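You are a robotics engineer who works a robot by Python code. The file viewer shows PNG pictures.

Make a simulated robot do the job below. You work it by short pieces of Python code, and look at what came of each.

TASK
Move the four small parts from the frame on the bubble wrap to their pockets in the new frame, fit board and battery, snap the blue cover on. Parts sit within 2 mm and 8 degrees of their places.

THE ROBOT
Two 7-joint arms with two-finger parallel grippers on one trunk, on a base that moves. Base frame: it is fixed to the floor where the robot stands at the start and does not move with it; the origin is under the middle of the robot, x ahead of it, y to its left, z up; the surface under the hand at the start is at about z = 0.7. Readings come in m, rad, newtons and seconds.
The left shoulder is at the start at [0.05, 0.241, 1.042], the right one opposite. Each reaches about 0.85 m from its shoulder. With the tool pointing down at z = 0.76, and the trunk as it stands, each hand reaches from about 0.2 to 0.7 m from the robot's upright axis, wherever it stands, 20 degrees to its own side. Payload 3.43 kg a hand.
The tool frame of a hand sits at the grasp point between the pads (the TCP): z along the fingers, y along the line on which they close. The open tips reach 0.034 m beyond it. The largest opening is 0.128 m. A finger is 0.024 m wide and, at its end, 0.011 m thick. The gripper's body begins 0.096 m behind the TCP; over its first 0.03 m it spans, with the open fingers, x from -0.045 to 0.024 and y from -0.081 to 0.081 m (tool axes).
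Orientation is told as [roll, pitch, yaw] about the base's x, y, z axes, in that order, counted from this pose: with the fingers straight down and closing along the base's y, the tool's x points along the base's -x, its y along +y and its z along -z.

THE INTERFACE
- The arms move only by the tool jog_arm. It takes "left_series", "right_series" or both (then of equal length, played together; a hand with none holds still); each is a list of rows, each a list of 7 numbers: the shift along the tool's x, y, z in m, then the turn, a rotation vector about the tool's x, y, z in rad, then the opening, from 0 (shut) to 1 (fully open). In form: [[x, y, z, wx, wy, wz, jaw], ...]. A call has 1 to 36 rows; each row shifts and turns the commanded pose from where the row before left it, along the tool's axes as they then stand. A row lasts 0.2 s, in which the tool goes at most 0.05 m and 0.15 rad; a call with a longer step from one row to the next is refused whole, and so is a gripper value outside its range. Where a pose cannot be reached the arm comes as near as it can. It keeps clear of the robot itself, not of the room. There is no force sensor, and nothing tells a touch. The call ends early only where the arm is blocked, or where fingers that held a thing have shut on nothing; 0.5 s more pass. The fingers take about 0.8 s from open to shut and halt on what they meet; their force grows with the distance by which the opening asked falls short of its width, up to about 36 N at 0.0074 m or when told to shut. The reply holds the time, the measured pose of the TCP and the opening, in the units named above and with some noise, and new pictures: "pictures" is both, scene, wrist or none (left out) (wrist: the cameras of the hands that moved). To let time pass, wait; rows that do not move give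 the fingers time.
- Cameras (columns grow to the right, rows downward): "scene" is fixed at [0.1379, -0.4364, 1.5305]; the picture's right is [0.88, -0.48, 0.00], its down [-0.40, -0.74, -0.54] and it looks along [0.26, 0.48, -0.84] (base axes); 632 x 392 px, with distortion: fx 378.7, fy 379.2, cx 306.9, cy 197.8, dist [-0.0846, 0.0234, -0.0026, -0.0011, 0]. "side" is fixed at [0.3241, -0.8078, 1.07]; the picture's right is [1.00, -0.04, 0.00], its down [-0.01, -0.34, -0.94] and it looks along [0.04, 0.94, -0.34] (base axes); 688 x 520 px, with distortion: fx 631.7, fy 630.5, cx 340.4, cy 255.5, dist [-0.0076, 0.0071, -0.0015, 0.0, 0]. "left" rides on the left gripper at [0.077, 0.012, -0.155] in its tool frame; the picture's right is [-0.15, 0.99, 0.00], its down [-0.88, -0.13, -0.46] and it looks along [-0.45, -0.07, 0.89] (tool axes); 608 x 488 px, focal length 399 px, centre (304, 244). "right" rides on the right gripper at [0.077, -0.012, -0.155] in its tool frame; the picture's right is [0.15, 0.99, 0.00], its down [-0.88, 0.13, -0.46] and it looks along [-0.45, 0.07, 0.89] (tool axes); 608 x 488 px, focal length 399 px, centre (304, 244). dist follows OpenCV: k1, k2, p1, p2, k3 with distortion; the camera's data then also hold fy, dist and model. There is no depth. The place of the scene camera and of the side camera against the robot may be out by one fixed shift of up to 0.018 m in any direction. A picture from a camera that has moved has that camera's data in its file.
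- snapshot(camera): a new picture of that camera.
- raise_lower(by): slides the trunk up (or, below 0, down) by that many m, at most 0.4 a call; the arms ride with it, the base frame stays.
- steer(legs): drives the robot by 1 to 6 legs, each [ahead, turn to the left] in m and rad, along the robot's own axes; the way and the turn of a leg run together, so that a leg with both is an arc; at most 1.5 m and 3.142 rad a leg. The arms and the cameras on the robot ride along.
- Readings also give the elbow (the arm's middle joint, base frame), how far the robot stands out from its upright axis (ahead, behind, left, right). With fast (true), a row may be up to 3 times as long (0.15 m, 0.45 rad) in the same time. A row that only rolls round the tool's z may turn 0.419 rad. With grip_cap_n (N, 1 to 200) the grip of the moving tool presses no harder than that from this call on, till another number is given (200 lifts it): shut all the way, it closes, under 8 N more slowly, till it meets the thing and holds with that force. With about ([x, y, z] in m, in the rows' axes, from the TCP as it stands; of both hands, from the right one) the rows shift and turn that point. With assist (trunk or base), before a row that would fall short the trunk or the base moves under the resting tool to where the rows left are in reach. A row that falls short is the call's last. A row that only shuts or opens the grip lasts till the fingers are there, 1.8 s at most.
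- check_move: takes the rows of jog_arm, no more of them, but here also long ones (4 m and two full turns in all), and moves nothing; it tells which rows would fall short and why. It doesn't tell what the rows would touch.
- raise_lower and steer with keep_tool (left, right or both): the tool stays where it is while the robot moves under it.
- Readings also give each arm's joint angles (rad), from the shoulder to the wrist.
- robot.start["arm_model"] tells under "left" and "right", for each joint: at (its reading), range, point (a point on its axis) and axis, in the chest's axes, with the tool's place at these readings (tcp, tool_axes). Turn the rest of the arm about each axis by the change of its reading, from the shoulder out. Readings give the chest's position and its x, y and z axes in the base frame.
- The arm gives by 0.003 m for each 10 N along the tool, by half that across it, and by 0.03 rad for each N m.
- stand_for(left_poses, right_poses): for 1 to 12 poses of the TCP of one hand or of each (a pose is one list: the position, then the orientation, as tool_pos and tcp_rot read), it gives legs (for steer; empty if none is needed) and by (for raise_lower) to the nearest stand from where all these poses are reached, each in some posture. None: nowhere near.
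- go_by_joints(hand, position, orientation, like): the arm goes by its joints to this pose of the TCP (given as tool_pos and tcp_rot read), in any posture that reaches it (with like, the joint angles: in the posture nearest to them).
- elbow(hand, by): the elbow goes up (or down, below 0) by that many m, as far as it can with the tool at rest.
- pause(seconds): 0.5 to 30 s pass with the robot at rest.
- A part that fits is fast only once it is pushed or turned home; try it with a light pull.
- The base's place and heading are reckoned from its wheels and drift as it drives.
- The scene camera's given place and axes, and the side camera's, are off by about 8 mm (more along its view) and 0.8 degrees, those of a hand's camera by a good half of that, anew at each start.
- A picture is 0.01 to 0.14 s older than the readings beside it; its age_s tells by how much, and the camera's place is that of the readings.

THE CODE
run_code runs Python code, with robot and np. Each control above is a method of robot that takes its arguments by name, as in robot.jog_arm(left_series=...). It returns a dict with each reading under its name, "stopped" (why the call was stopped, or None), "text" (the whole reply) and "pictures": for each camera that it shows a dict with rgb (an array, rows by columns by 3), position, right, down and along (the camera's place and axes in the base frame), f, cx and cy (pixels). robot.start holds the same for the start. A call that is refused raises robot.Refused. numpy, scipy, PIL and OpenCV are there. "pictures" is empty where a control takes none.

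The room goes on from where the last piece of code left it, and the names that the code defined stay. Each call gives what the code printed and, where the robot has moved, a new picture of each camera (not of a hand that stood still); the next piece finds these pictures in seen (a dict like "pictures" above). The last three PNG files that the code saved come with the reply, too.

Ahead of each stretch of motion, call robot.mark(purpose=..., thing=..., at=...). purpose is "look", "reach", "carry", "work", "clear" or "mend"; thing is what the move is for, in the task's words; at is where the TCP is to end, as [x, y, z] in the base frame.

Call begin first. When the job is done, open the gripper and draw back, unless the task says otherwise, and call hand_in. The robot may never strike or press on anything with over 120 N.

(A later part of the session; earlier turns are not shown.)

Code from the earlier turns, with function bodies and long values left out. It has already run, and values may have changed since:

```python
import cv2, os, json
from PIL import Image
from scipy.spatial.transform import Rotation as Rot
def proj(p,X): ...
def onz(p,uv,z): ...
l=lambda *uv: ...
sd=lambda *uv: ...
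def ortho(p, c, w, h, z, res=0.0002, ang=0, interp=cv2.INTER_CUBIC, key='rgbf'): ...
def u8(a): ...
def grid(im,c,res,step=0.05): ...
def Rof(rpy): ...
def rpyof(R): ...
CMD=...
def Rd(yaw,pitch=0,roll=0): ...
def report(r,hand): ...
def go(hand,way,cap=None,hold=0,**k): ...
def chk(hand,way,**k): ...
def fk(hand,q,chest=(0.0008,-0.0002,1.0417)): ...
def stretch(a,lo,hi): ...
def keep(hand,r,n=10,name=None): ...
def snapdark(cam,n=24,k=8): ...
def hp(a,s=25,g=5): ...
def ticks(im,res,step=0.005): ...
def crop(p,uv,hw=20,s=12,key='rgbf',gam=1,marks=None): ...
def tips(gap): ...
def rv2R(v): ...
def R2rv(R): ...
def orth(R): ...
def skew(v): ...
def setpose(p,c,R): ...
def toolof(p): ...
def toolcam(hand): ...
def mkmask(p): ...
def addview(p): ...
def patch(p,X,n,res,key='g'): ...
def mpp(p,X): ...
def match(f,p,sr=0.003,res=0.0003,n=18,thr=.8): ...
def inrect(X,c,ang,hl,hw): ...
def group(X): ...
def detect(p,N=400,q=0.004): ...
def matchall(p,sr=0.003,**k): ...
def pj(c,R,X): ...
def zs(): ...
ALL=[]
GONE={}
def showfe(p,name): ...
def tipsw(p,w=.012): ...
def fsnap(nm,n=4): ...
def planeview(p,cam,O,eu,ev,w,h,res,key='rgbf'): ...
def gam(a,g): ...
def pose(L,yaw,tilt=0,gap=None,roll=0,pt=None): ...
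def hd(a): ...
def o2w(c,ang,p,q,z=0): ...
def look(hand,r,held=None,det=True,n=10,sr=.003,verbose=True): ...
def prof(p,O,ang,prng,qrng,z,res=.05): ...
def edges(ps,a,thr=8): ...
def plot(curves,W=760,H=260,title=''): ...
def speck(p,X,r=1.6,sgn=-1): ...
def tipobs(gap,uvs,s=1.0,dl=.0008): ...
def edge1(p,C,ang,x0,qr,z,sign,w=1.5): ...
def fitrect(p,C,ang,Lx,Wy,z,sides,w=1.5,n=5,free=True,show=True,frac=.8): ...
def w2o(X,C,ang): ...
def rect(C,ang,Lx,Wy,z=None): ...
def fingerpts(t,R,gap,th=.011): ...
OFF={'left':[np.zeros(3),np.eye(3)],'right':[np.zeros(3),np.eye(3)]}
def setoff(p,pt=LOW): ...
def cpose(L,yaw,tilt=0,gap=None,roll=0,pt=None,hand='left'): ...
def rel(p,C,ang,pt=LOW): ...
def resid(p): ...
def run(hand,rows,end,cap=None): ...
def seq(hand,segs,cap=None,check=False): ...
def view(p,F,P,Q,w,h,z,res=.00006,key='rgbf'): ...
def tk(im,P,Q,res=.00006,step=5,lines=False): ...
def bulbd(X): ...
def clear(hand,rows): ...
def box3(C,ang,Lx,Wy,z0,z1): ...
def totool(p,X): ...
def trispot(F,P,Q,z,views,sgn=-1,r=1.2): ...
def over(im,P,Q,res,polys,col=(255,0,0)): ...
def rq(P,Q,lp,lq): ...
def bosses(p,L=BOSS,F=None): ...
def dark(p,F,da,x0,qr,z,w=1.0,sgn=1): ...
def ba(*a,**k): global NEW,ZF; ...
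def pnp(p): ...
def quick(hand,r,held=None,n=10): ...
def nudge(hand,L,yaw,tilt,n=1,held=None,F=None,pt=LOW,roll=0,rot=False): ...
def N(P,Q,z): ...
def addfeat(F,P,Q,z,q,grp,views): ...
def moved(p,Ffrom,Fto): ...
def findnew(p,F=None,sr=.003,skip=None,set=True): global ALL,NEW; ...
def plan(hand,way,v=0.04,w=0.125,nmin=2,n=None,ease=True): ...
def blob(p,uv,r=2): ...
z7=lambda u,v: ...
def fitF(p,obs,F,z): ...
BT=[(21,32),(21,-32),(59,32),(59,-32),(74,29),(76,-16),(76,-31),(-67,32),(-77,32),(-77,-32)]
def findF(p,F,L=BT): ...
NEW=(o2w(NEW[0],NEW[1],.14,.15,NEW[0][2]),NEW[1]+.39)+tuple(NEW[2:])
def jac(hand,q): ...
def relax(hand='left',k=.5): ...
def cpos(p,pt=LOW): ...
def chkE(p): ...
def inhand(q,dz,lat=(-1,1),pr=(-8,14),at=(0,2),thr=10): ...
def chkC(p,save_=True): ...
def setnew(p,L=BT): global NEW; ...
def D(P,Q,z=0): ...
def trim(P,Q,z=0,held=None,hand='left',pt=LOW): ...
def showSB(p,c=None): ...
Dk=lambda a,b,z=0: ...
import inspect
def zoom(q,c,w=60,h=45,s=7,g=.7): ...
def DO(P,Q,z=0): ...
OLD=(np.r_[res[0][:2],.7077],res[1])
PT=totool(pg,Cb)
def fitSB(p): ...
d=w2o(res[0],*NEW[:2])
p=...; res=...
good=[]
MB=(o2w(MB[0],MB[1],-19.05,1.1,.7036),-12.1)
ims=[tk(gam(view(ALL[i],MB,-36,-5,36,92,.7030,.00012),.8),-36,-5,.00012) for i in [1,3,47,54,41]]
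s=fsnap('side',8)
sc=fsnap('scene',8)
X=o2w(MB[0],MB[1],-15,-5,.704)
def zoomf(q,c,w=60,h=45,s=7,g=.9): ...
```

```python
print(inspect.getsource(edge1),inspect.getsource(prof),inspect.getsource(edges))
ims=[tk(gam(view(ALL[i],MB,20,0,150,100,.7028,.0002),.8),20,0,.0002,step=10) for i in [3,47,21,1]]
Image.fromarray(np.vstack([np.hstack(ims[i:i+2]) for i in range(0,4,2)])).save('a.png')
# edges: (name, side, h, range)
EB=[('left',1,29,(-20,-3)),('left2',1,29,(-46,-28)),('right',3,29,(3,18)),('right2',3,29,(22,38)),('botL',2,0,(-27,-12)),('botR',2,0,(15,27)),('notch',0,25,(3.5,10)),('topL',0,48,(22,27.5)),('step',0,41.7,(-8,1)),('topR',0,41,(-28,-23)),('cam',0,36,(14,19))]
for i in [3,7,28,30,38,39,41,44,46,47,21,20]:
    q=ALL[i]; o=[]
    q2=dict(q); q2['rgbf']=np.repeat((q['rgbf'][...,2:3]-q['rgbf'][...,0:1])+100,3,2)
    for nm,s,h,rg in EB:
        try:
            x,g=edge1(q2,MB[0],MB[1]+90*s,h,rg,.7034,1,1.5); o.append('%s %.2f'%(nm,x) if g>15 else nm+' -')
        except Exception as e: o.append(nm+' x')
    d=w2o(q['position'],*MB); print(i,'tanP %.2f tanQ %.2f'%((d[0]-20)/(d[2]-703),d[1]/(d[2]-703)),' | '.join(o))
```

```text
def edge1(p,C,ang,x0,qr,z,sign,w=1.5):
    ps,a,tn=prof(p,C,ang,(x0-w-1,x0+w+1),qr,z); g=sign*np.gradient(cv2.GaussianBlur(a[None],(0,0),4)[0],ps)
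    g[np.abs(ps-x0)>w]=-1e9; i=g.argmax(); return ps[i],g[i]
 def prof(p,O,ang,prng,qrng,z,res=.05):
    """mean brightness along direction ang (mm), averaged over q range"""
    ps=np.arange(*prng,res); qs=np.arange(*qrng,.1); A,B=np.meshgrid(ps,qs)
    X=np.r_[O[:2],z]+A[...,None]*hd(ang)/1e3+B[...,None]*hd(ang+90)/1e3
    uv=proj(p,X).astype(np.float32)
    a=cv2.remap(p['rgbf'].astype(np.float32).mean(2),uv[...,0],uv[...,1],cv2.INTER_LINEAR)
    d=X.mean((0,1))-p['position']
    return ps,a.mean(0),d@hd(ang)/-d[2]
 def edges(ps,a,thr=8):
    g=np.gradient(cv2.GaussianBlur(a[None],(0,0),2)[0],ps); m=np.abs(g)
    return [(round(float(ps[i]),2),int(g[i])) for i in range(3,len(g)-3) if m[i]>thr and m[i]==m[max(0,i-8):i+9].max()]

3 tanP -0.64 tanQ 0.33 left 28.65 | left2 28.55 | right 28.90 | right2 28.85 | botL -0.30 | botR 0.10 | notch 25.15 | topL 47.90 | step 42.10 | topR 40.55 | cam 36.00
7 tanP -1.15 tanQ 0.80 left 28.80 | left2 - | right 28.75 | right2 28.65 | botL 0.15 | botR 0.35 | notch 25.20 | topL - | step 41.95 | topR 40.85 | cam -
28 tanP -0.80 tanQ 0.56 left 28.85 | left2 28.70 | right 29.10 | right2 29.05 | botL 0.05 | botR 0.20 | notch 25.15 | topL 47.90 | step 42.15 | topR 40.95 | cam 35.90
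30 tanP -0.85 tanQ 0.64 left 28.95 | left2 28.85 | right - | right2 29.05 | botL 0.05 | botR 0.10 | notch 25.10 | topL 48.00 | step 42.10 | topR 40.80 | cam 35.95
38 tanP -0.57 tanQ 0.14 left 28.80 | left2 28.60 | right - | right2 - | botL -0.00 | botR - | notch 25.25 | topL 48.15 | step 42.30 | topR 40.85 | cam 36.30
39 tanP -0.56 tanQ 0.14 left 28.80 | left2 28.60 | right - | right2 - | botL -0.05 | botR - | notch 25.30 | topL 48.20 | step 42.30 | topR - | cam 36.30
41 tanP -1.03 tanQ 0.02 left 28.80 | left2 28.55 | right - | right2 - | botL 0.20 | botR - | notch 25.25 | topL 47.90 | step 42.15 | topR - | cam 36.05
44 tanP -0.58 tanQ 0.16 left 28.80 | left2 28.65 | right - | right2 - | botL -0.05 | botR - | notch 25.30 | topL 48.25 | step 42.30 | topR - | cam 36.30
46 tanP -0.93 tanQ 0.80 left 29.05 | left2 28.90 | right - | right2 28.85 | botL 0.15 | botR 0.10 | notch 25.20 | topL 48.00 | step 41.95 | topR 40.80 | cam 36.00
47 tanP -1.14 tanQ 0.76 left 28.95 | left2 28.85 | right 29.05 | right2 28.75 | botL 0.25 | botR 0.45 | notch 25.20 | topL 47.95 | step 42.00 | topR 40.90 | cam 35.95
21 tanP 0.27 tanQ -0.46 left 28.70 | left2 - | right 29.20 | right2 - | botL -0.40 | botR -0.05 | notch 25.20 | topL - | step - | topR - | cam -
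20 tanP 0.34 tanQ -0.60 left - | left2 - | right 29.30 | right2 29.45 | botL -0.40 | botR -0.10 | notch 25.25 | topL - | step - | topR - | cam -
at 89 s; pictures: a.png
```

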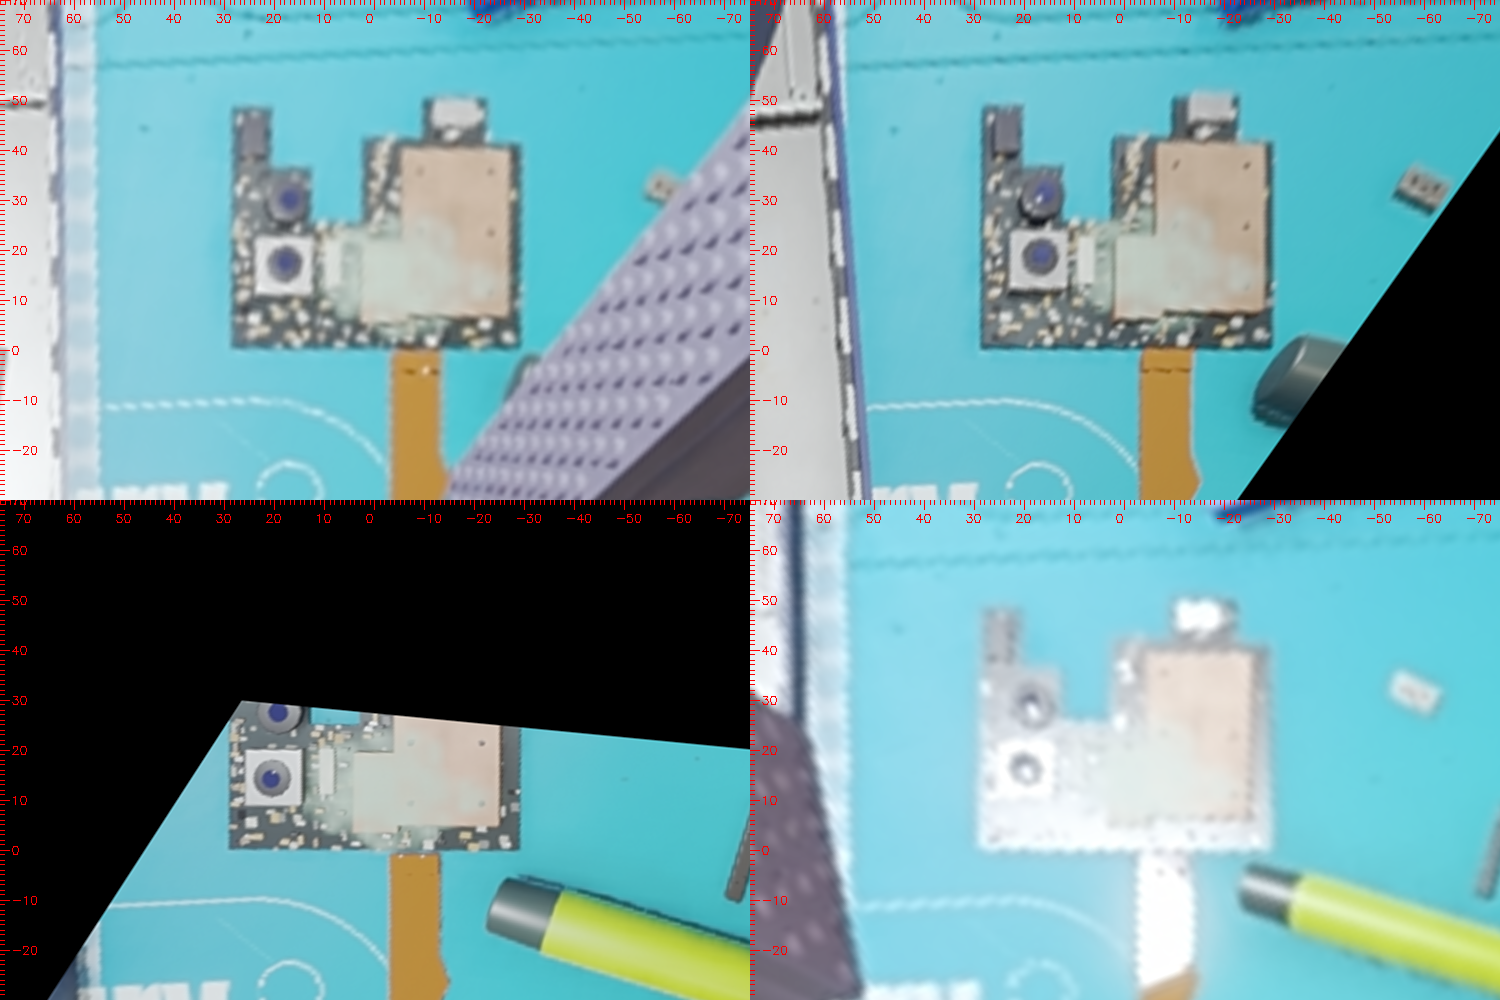

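```python
MB=(o2w(MB[0],MB[1],.25,0,.7034),-12.5)
ims=[]
for i in [33,36,25,27]:
    q=ALL[i]; print(i,w2o(q['position'],*NEW[:2]).round())
    a=view(q,NEW,34,8,22,40,.7068,.00005); lo,hi=np.percentile(a,[1,99.5]); ims.append(tk(stretch(a,lo,hi),34,8,.00005))
    for nm,pr,qr,z in [('rib',(14,23),(-20,-5),.7078),('pock',(42,49),(6,9.5),.7068)]:
        c=prof(q,NEW[0],NEW[1],pr,qr,z); print('  ',nm,'tan %.2f'%c[2],edges(c[0],c[1],5))
    for nm,pr,qr,z in [('railL',(27,33),(-48,-35),.7068),('railR',(-33,-27),(-52,-28),.7068),('pockQ',(1,15),(-49,-47),.7068)]:
        c=prof(q,NEW[0],NEW[1]+90,pr,qr,z); print('  ',nm,'tan %.2f'%c[2],edges(c[0],c[1],5))
Image.fromarray(np.hstack(ims)).save('a.png')
for i in [38,41,44]:
    q=ALL[i]; q2=dict(q); q2['rgbf']=np.repeat((q['rgbf'][...,2:3]-q['rgbf'][...,0:1])+100,3,2)
    c=prof(q2,MB[0],MB[1]+90,(-2,16),(-28,-26),.7034); print(i,edges(c[0],c[1],25))
    c=prof(q2,MB[0],MB[1]+90,(-26,24),(-47,-44),.7034); print(i,edges(c[0],c[1],25))
    c=prof(q2,MB[0],MB[1],(45,54),(-13,-11.5),.7034); print(i,edges(c[0],c[1],25))
```

```text
33 [-64.  26. 865.]
   rib tan 0.53 [(16.05, -63), (17.25, 83), (18.45, -27), (19.7, 6)]
   pock tan 0.70 [(44.35, -55), (45.3, 65), (46.45, -19), (48.7, 12)]
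   railL tan 0.03 [(29.95, 25), (30.55, -17)]
   railR tan -0.35 [(-32.7, 5), (-30.85, 20), (-30.1, -57), (-29.4, 54)]
   pockQ tan -0.11 [(3.85, 24), (4.85, -35), (10.95, 15), (11.95, -17), (14.35, 5)]
36 [-64.  28. 865.]
   rib tan 0.53 [(15.9, -66), (17.1, 88), (18.3, -27), (19.4, 6)]
   pock tan 0.70 [(44.2, -53), (45.15, 62), (46.35, -19), (48.6, 19)]
   railL tan 0.02 [(28.85, -5), (29.85, 29), (30.55, -32), (32.75, -8)]
   railR tan -0.36 [(-32.75, 5), (-30.95, 23), (-30.15, -58), (-29.45, 51)]
   pockQ tan -0.12 [(3.75, 19), (4.75, -34), (6.85, 11), (9.25, -7), (10.9, 8), (11.8, -18), (12.8, 12)]
25 [  57. -154.  852.]
   rib tan -0.27 [(16.05, 18), (17.35, -143), (18.25, 112), (20.1, 12)]
   pock tan -0.08 [(45.3, -22), (46.85, 14)]
   railL tan 1.27 [(28.45, -72), (30.1, 66), (32.0, -13)]
   railR tan 0.85 [(-32.7, 55), (-31.5, -94), (-30.45, 123)]
   pockQ tan 1.12 [(2.85, -77), (4.2, 92), (5.7, -14), (9.8, -88), (11.35, 98), (13.05, -5)]
27 [  56. -154.  847.]
   rib tan -0.27 [(16.4, 16), (17.7, -140), (18.55, 112), (20.45, 11)]
   pock tan -0.07 [(44.7, -8), (45.85, -26), (47.45, 13), (48.75, -79)]
   railL tan 1.31 [(28.4, -70), (30.05, 61), (32.05, -35)]
   railR tan 0.88 [(-32.7, 51), (-31.55, -90), (-30.45, 127), (-29.35, -8)]
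   pockQ tan 1.15 [(1.35, 5), (2.9, -97), (4.4, 91), (5.7, -20), (9.5, -48), (11.15, 54), (12.75, -7)]
38 [(-1.15, -36), (-0.05, 36), (3.0, 111), (12.95, -103)]
38 [(-23.6, 419), (-22.0, -123), (-8.9, 114), (21.0, -100)]
38 [(50.05, 82)]
41 [(3.0, 109), (13.05, -99)]
41 [(-10.35, 268), (-8.9, 119), (21.05, -80)]
41 []
44 [(-1.15, -31), (-0.05, 30), (3.1, 109), (12.95, -105)]
44 [(-18.05, 179), (-8.85, 119), (21.05, -104)]
44 [(50.0, 85)]
at 89 s; pictures: a.png
```

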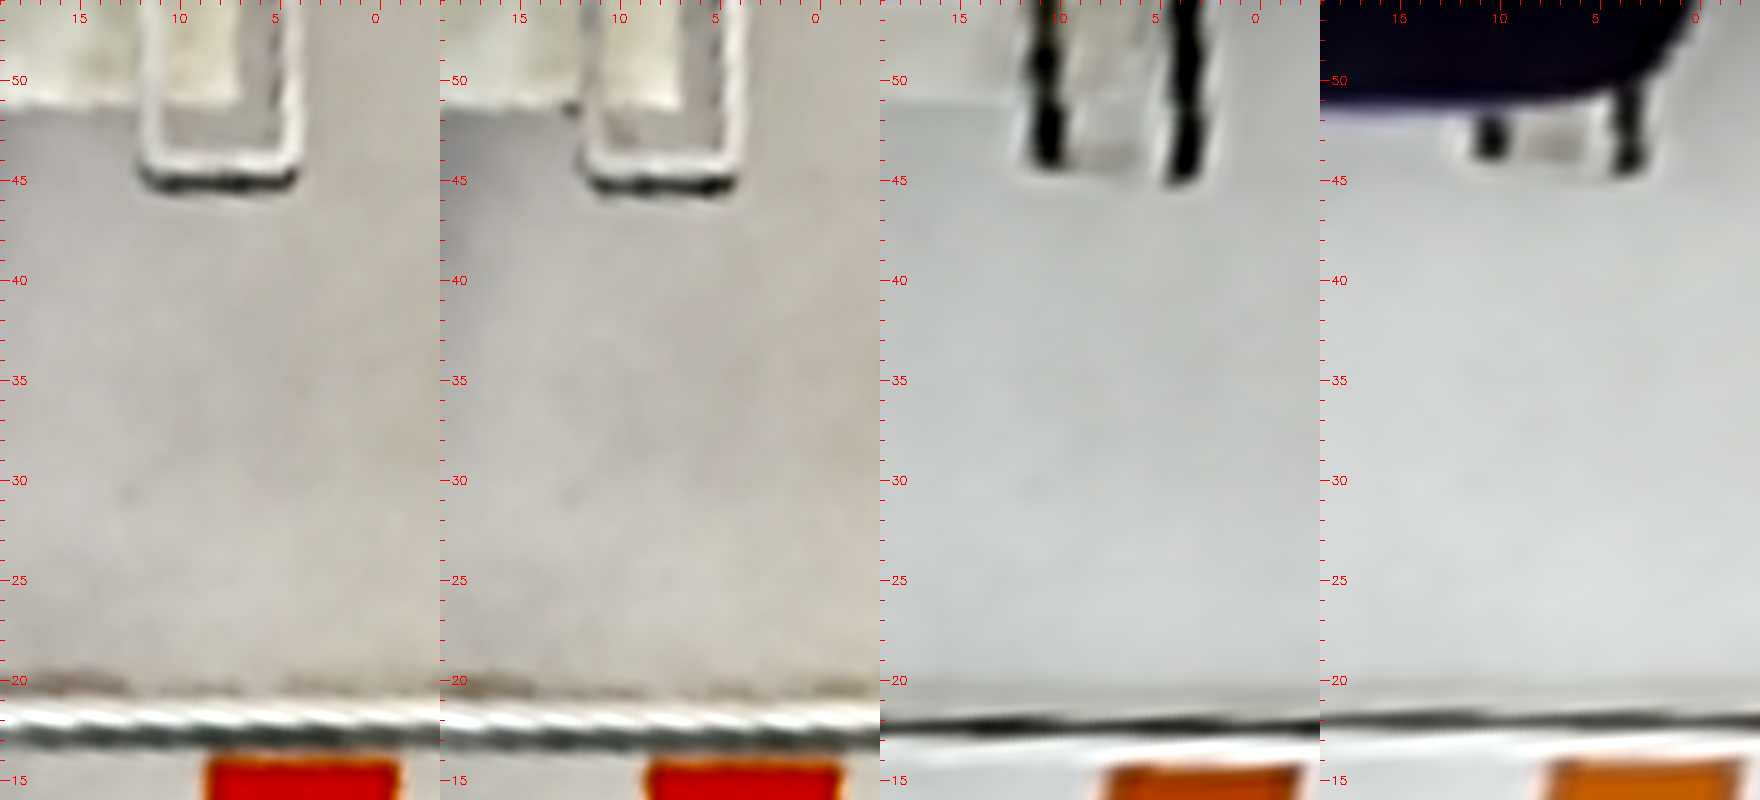

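```python
TB=1.0
Lg=o2w(MB[0],MB[1],13,0,.7068)
robot.mark(purpose='reach',thing='board',at=pose(np.r_[Lg[:2],.7025],MB[1],TB)[0].round(4).tolist())
OFF['left']=[np.array([.001,-.0002,0.]),np.eye(3)]
c=CMD['left']
way=[(c[0]+[0.001,0,.010],None,.024),cpose([.475,.025,.738],-11,8,.055),cpose(Lg+[-.004,-.001,.016],MB[1],2,.068),cpose(Lg+[0,0,.003],MB[1],TB,.068),cpose(Lg,MB[1],TB,.068)]
rows,end=plan('left',way,v=.025); clear('left',rows); k=chk('left',way,v=.025)
print([j['range'] for j in robot.start['arm_model']['left']['joints']] if 'joints' in robot.start['arm_model']['left'] else robot.start['arm_model']['left'].keys())
if 'every row' in k['text']:
    r=go('left',way,v=.025,hold=1,cap=10)
    p=look('left',r,verbose=False); rel(p,*MB); setoff(p)
    Image.fromarray(tk(gam(view(p,MB,20,0,110,80,.7034,.0001),.8),20,0,.0001)).save('b.png')
```

```text
bulb mm [206, 201, 172, 131, 100, 75, 51, 43, 43, 43] fan 0.156 z [15, 22, 30, 37, 38, 33, 25, 12, 7, 7]
10 every row is in reach
dict_keys(['at', 'range', 'point', 'axis', 'slides', 'tcp', 'tool_axes'])
left t 91.3 stopped None pos [0.5533 0.0457 0.7404] err mm [ 0.8 -0.6 -0.6] rot [ -0.11  -0.92 -12.49] gap 0.0665 q [1.518, 0.173, -1.71, 1.11, 1.581, -1.401, 0.723] elbow [0.3563, 0.2741, 1.0238] chest [0.0003, 0.0005, 1.0428]
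view 53 cam in tool [  78.07   11.86 -154.79]
id 55 matches 57 56 tool [0.553  0.0457 0.7406] -cmd [ 0.48 -0.56 -0.44] -meas [ 0.13 -0.24  0.41] rpy [ -0.17  -0.95 -12.5 ] LOW [0.5418 0.0481 0.7064]
LOW rel [ 12.55  -0.57 706.37] dyaw 0.00 roll -0.17 tilt 0.95
offset mm [ 0.43 -0.65 -0.43] deg [-0.16  0.08 -0.  ]
at 91 s; pictures: scene, left, side, b.png
```

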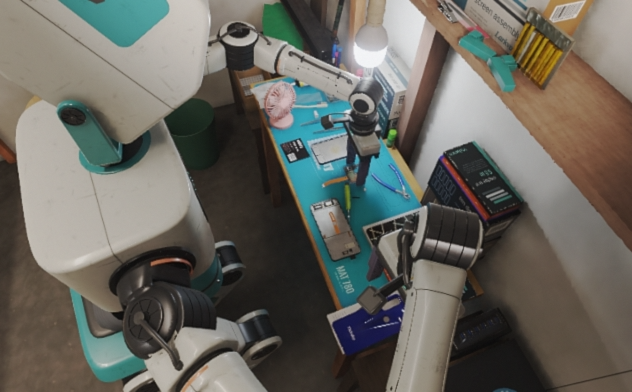

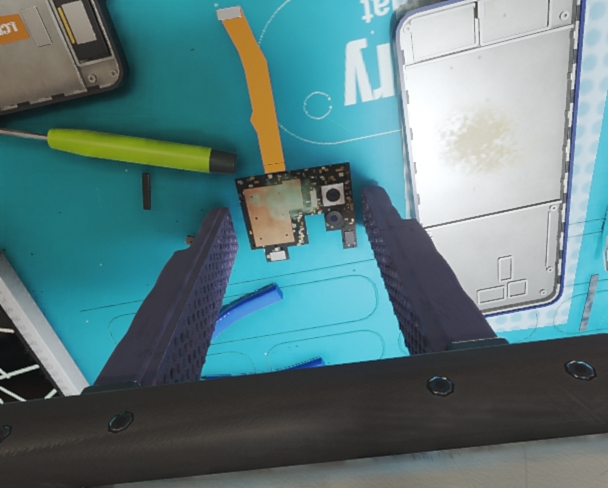

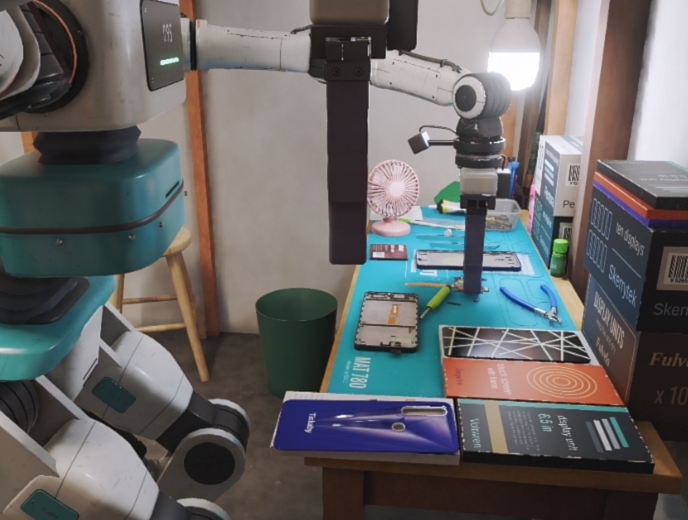

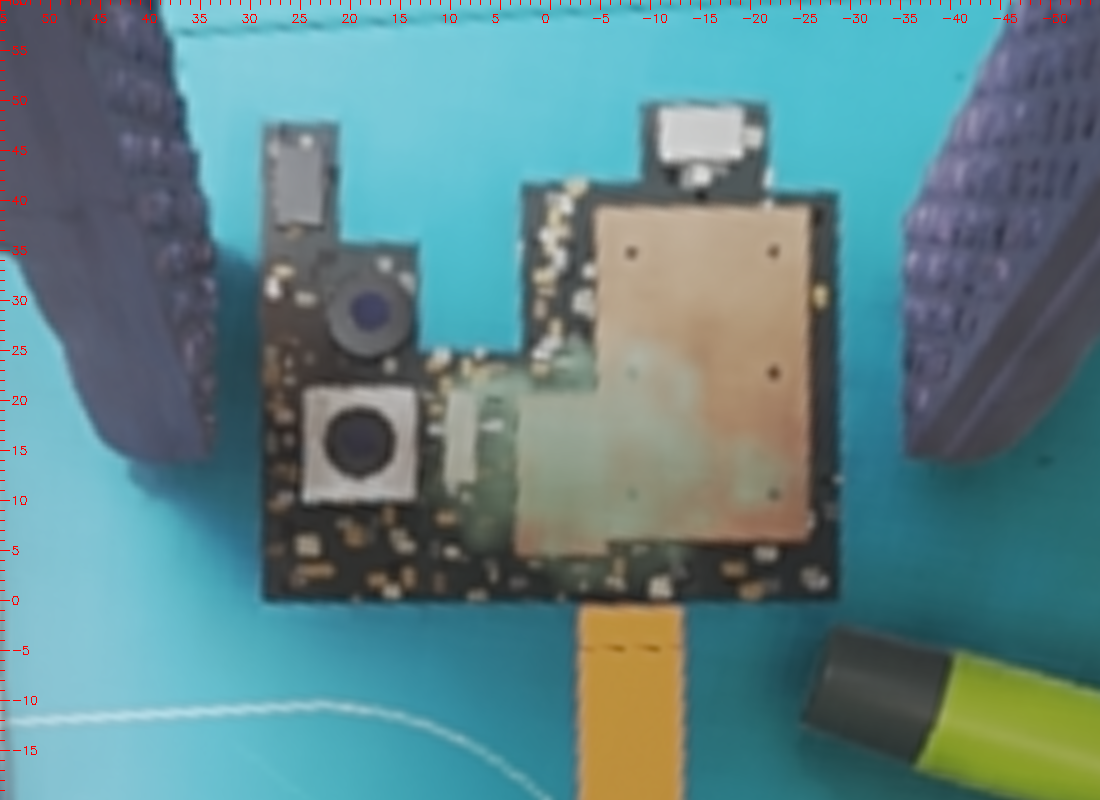

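```python
pb0=p
c=CMD['left']; r=go('left',[(c[0]+[0,0.0002,-.0044],None,None)],n=2,hold=2)
p=quick('left',r); rel(p,*MB); setoff(p)
```

```text
left t 92.2 stopped None pos [0.5534 0.0456 0.7357] err mm [ 0.9 -0.9 -0.9] rot [ -0.11  -1.03 -12.49] gap 0.0665 q [1.511, 0.171, -1.712, 1.107, 1.576, -1.396, 0.723] elbow [0.3578, 0.2741, 1.0194] chest [0.0001, 0.0005, 1.0428]
view 54 cam in tool [  79.02   10.24 -156.37]
id 56 matches 58 60 -meas [0.55 0.46 0.61] LOW [0.5416 0.0481 0.7026]
LOW rel [ 12.4   -0.61 702.62] dyaw 0.01 roll -0.11 tilt 0.98
offset mm [ 0.28 -0.87  0.22] deg [-0.1   0.05  0.01]
at 92 s; pictures: scene, left, side
```

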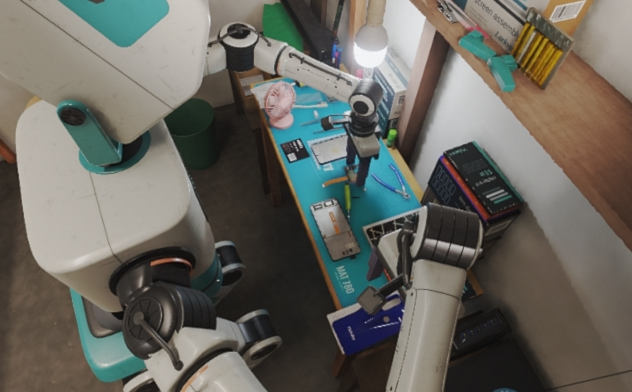

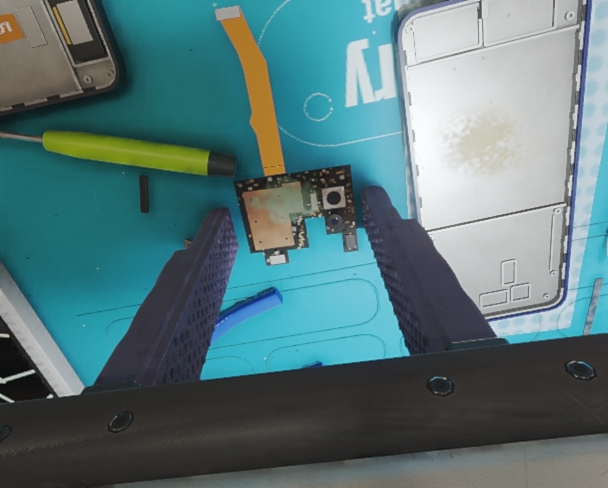

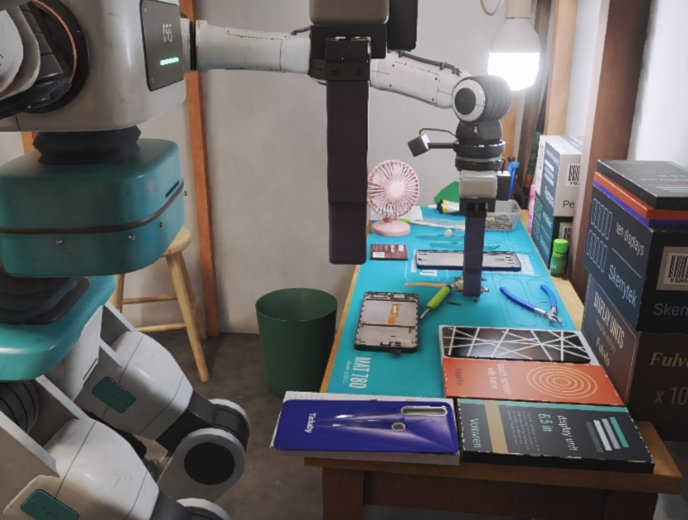

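```python
GONE['board']=len(ALL)
r=seq('left',[0.0],cap=6)
p=quick('left',r); rel(p,*MB); setoff(p); pg=p
def track(ref,F0,q,F1,box,res=.0002,maskf=None,mode=cv2.MOTION_AFFINE):
    """align textured plane: ref view at frame F0 (centre incl z, ang) with view q at guess F1; box=(P,Q,w,h)"""
    P,Q,w,h=box
    def hp(a):
        a=np.log(a.mean(2)+12).astype(np.float32); return cv2.GaussianBlur(a,(0,0),1.5)-cv2.GaussianBlur(a,(0,0),10)
    A=hp(view(ref,F0,P,Q,w,h,F0[0][2],res)); F=(F1[0].copy(),F1[1])
    for it in range(3):
        B=hp(view(q,F,P,Q,w,h,F[0][2],res)); W=np.eye(2,3,dtype=np.float32)
        cc,W=cv2.findTransformECC(A,B,W,mode,(3,100,1e-6),None,1)
        cpx=np.array([A.shape[1]/2-.5,A.shape[0]/2-.5]); d=(W[:,:2]@cpx+W[:,2]-cpx)*res*1e3
        da=-np.degrees(np.arctan2(W[1,0]-W[0,1],W[0,0]+W[1,1]))
        Cc=o2w(F[0],F[1],P-d[1],Q-d[0],F[0][2]); ang=F[1]+da; F=(o2w(Cc,ang,-P,-Q,Cc[2]),ang)
    print('track cc %.2f scaleQ %.4f scaleP %.4f shear %.4f'%(cc,W[0,0],W[1,1],W[1,0]+W[0,1]),'shift',w2o(F[0],*F1).round(2)[:2],'dang %.2f'%(F[1]-F1[1]))
    return F
MG=track(pb0,MB,p,MB,(23,0,54,56))
rel(p,*MG)
Image.fromarray(tk(gam(view(p,MG,20,0,110,80,.7034,.0001),.8),20,0,.0001)).save('b.png')
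```

```text
left t 94.1 stopped None pos [0.5535 0.0455 0.7357] err mm [ 1.  -1.  -0.9] rot [  0.    -0.92 -12.49] gap 0.0578 q [1.511, 0.169, -1.712, 1.105, 1.576, -1.398, 0.723] elbow [0.3578, 0.2741, 1.0194] chest [0.0001, 0.0005, 1.0428]
view 55 cam in tool [  79.29   10.36 -156.19]
id 57 matches 32 29 -meas [0.48 0.42 0.68] LOW [0.5416 0.048  0.7026]
LOW rel [ 12.33  -0.67 702.64] dyaw 0.02 roll -0.04 tilt 0.91
offset mm [ 0.2  -0.91  0.24] deg [-0.02  0.1   0.02]
track cc 0.98 scaleQ 0.9995 scaleP 1.0001 shear -0.0015 shift [-0.16 -0.45] dang -0.19
LOW rel [ 12.49  -0.18 702.64] dyaw 0.21 roll -0.04 tilt 0.91
at 94 s; pictures: scene, left, side, b.png
```

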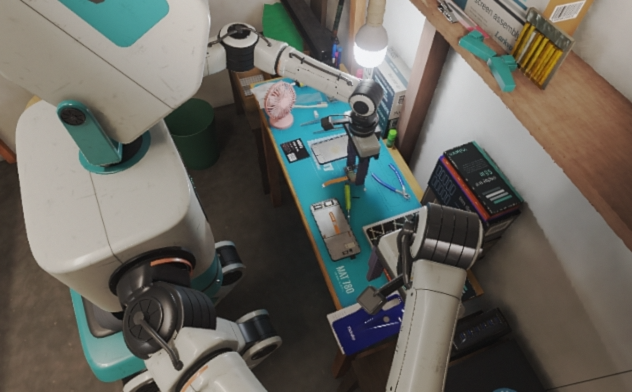

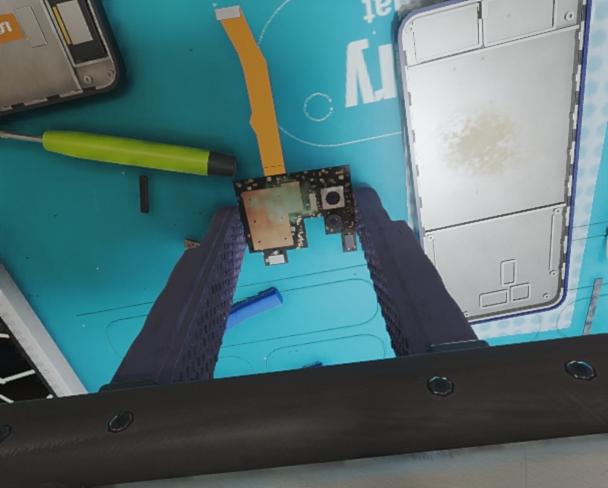

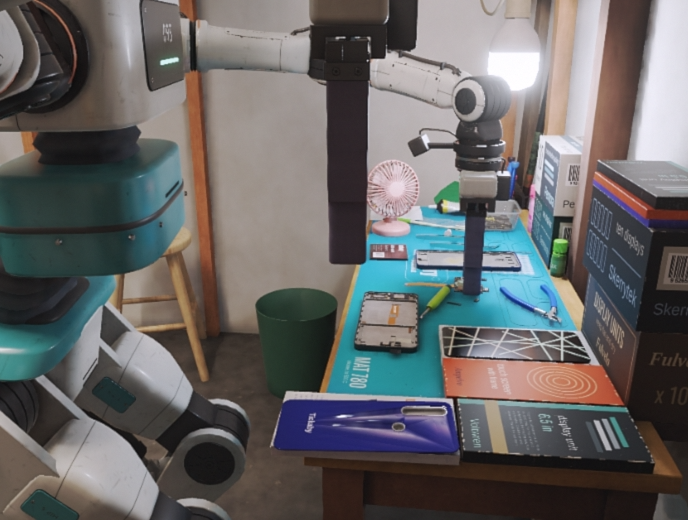

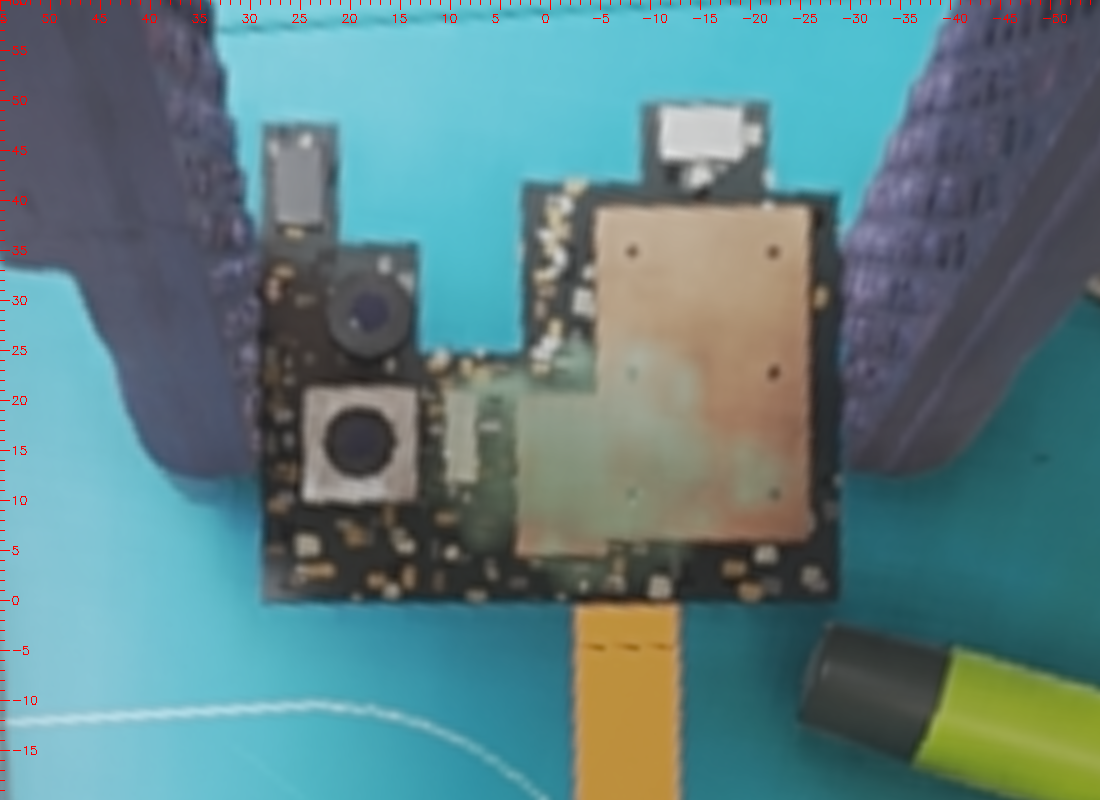

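```python
Cm=o2w(MG[0],MG[1],21,0,.7034)
PT=totool(pg,Cm); t,R=toolof(pg); RB=R.T@Rot.from_euler('z',MG[1],degrees=True).as_matrix(); dyaw=np.degrees(rpyof(R)[2])-MG[1]
HELD=totool(pg,np.array([o2w(MG[0],MG[1],a,b,z) for a,b in [(52,31),(52,-31),(-2,31),(-2,-31),(-75,-22),(-75,-6),(-50,0)] for z in (.702,.706)]))
yb=NEW[1]+dyaw
robot.mark(purpose='carry',thing='board',at=pose(N(40.2,0,.7112),yb,.91,pt=PT)[0].round(4).tolist())
c=CMD['left']; r=go('left',[(c[0]+[-.001,0.0,.022],None,None)],n=4)
p=quick('left',r,held=HELD); setoff(p,PT)
def heldF(p,P0=21):
    t,R=toolof(p); X=t+R@PT; M=R@RB; a=np.degrees(np.arctan2(M[1,0],M[0,0])); print('held pitch/roll',np.degrees(M[2,:2]).round(2)); return (o2w(X,a,-P0,0,X[2]),a)
F=track(pg,MG,p,heldF(p),(11,0,54,20))
Image.fromarray(tk(gam(view(p,F,-10,0,110,140,F[0][2],.00014),.8),-10,0,.00014)).save('b.png')
s=fsnap('side',6); Image.fromarray(zoomf(s,F[0],70,40,8)).save('a.png')
```

```text
left t 95.4 stopped None pos [0.5519 0.0456 0.7588] err mm [ 0.4 -0.9  0.2] rot [  0.    -0.92 -12.49] gap 0.0578 q [1.543, 0.178, -1.689, 1.129, 1.588, -1.435, 0.735] elbow [0.3581, 0.2793, 1.0348] chest [0.0003, 0.0005, 1.0428]
view 56 cam in tool [  77.72   10.1  -154.36]
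id 58 matches 34 35 -meas [ 0.15  0.01 -0.08] LOW [0.5404 0.0475 0.7241]
offset mm [ 0.   -1.47 -0.35] deg [0.01 0.09 0.02]
held pitch/roll [0.   0.03]
track cc 1.00 scaleQ 1.0001 scaleP 1.0001 shear 0.0008 shift [-0.    0.01] dang 0.01
at 95 s; pictures: scene, left, side, b.png, a.png
```

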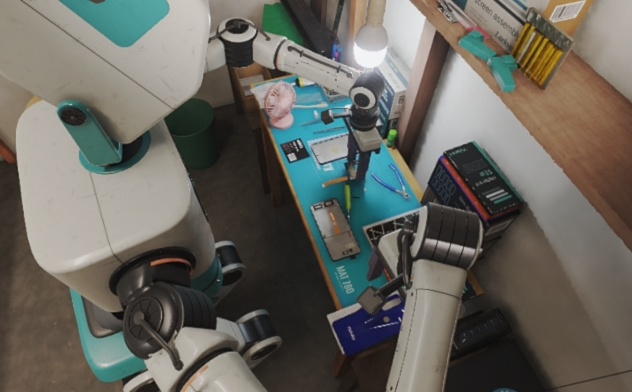

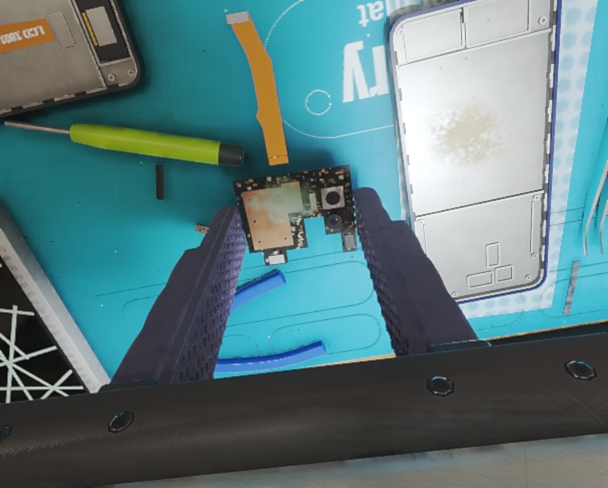

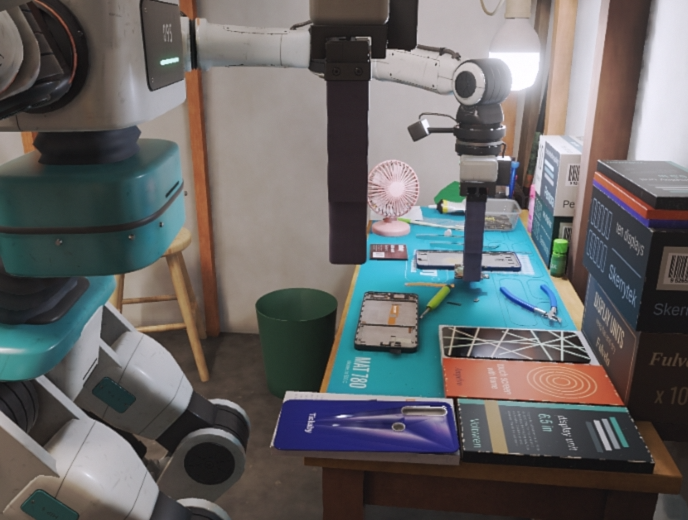

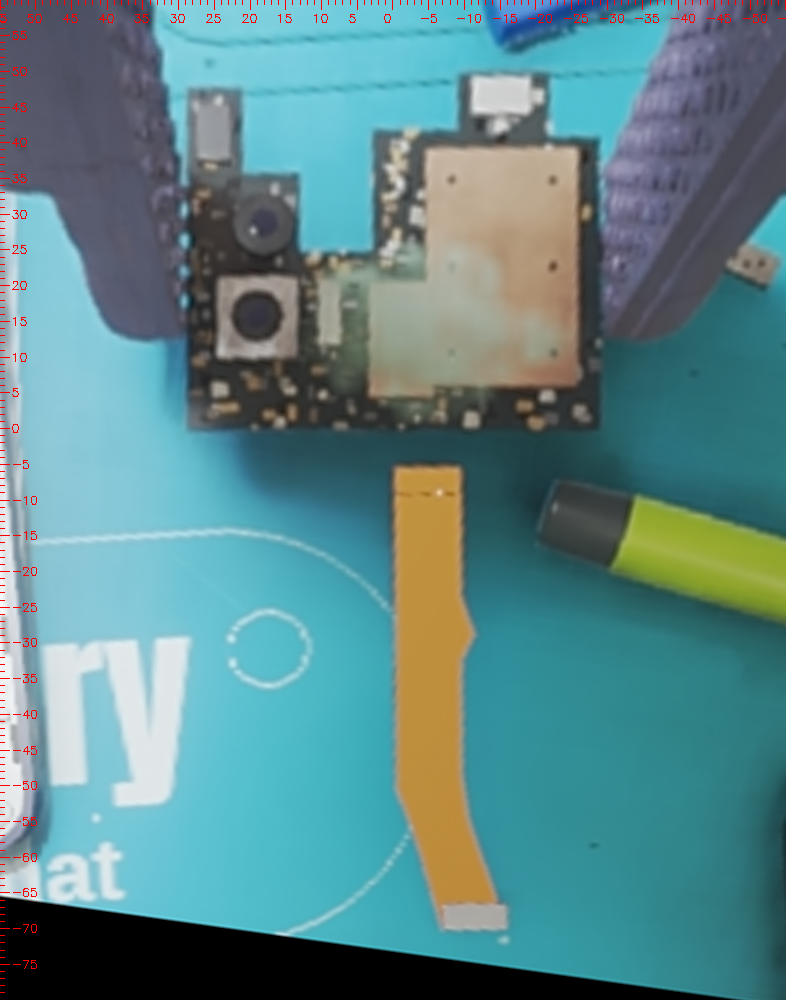

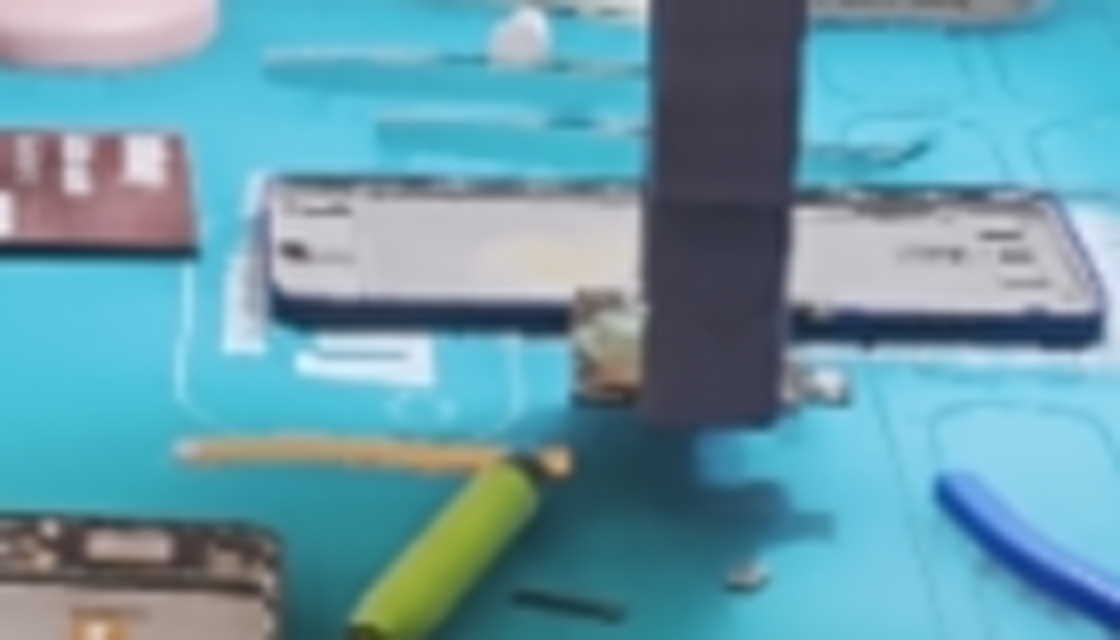

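```python
HELD=totool(pg,np.array([o2w(MG[0],MG[1],a,b,z) for a,b in [(52,31),(52,-31),(-2,31),(-2,-31)] for z in (.702,.706)]))
OFF['left']=[np.array([.0003,-.0008,-.0002]),np.eye(3)]
T=N(40.2,-.05,.7146)
way=[cpose([.505,-.01,.737],-42,.91,pt=PT),cpose(T+[.006,.010,.013],yb+4,.91,pt=PT),cpose(T+[0,0,.003],yb,.91,pt=PT),cpose(T,yb,.91,pt=PT)]
rows,end=plan('left',way,v=.022); clear('left',rows); k=chk('left',way,v=.022)
if 'every row' in k['text']:
    r=go('left',way,v=.022,hold=1)
    p=look('left',r,held=HELD,verbose=False); rel(p,*NEW[:2],pt=PT); setoff(p,PT)
    F=track(pg,MG,p,heldF(p),(11,0,54,20)); print(w2o(F[0],*NEW[:2]),F[1]-NEW[1])
    res=findF(p,(np.r_[NEW[0][:2],.7072],NEW[1])); print(w2o(res[0],*NEW[:2]))
    Image.fromarray(tk(gam(view(p,NEW,30,0,100,110,.7068,.00011),.8),30,0,.00011)).save('b.png')
```

```text
bulb mm [50, 64, 74, 82, 95, 111, 130, 151, 173, 183, 193, 203, 215, 217, 217] fan 0.167 z [26, 30, 33, 36, 36, 36, 36, 35, 34, 32, 30, 28, 19, 15, 14]
15 every row is in reach
left t 98.6 stopped None pos [ 0.4124 -0.116   0.747 ] err mm [ 3.3  1.2 -1.2] rot [ -0.11  -0.74 -98.78] gap 0.0578 q [1.508, -0.138, -1.689, 1.293, 1.548, -1.435, -0.29] elbow [0.3511, 0.1776, 1.019] chest [0.0003, 0.0005, 1.0427]
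view 57 cam in tool [  76.85   12.31 -154.64]
id 59 matches 60 58 tool [ 0.4118 -0.1168  0.7466] -cmd [ 2.74  0.37 -1.58] -meas [-0.81 -0.58 -0.08] rpy [ -0.19  -0.85 -98.83] LOW [ 0.4135 -0.1054  0.7125]
LOW rel [ 38.65   2.07 713.23] dyaw 0.31 roll -0.19 tilt 0.85
offset mm [ 2.63  0.42 -1.57] deg [0.09 0.18 0.1 ]
held pitch/roll [-0.06 -0.15]
track cc 0.94 scaleQ 1.0005 scaleP 0.9944 shear -0.0012 shift [ 0.   -0.01] dang 0.02
[ 17.65708718   2.01984274 713.22646374] 0.11851008499516524
frame [ 0.41624 -0.07548  0.70681] -99.07 res 0.01 3
[  0.13764446  -0.13072758 706.81374303]
at 99 s; pictures: scene, left, side, b.png
```

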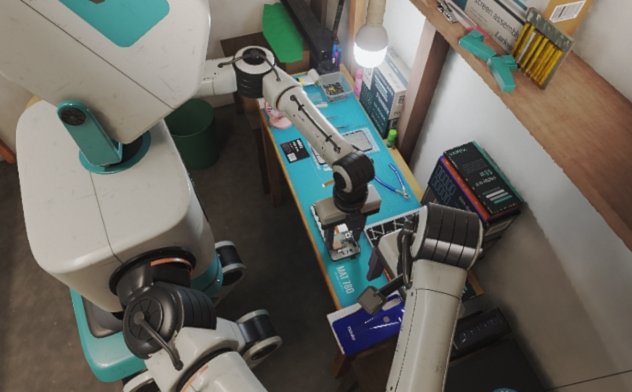

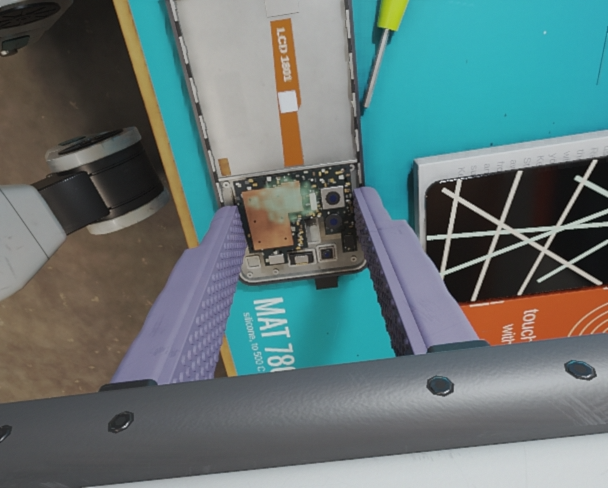

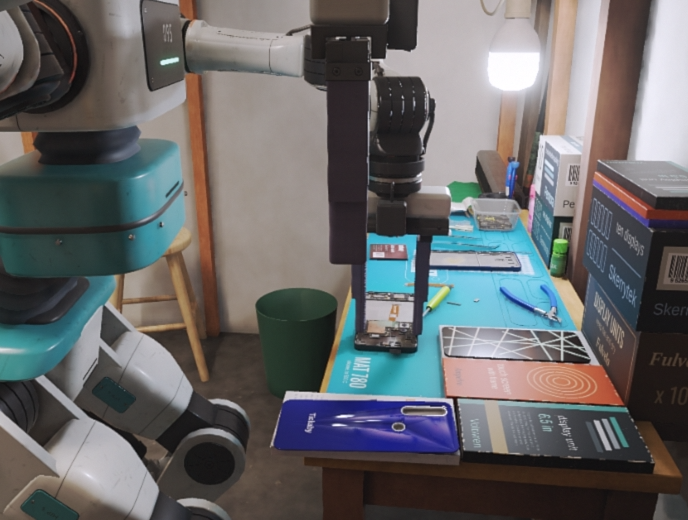

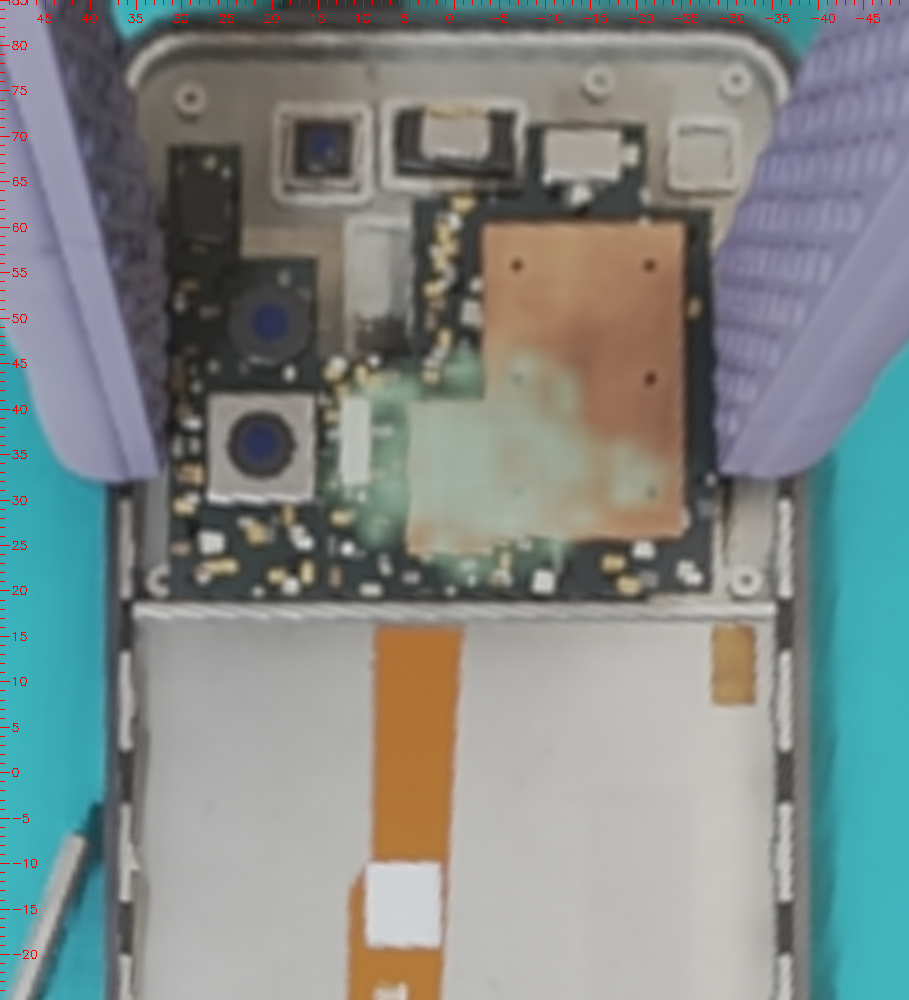

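```python
relax(); OFF['left'][0][2]=-.0010
r=go('left',[cpose(N(40.25,-.1,.7117),yb,.91,pt=PT)],n=2,hold=2)
p=quick('left',r,held=HELD); rel(p,*NEW[:2],pt=PT); setoff(p,PT)
p['mask']=np.ones_like(p['mask']) if False else p['mask']
BB=[b for b in BT if b[0]>70 or (abs(b[0]-21)<2)]; print(BT)
def bossfit(p,L):
    F=(np.r_[NEW[0][:2],.7072],NEW[1]); obs=[(b,blob(p,proj(p,o2w(F[0],F[1],*b,.7072)),1.3)) for b in L]
    for b,uv in obs: print('  ',np.round(b,1),(w2o(onz(p,uv,.7072),*F)[...,:2]-b).round(2))
    res=fitF(p,obs,F,.7072); print(w2o(res[0],*NEW[:2]).round(2)); return res
res=bossfit(p,BB)
Image.fromarray(tk(gam(view(p,NEW,45,0,90,80,.7068,.00008),.8),45,0,.00008)).save('b.png')
```

```text
left t 99.5 stopped None pos [ 0.4097 -0.1169  0.7449] err mm [ 2.2  1.  -1.2] rot [  0.06  -0.74 -98.84] gap 0.0578 q [1.504, -0.138, -1.693, 1.306, 1.539, -1.429, -0.276] elbow [0.3521, 0.1766, 1.0192] chest [0.0002, 0.0006, 1.0427]
view 58 cam in tool [  78.07   10.17 -156.02]
id 60 matches 68 68 -meas [ 0.21 -1.28 -0.76] LOW [ 0.4112 -0.1063  0.7104]
LOW rel [ 39.84  -0.03 711.11] dyaw 0.37 roll 0.18 tilt 0.81
offset mm [ 1.8   0.41 -1.59] deg [ 0.16 -0.02  0.26]
[(21, 32), (21, -32), (59, 32), (59, -32), (74, 29), (76, -16), (76, -31), (-67, 32), (-77, 32), (-77, -32)]
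   [21 32] [ 0.05 -0.  ]
   [ 21 -32] [ 0.26 -0.01]
   [74 29] [0.07 0.05]
   [ 76 -16] [ 0.07 -0.01]
   [ 76 -31] [0.09 0.15]
frame [ 0.41631 -0.07554  0.70703] -99.05 res 0.08 5
[  0.19  -0.06 707.03]
at 100 s; pictures: scene, side, b.png
```

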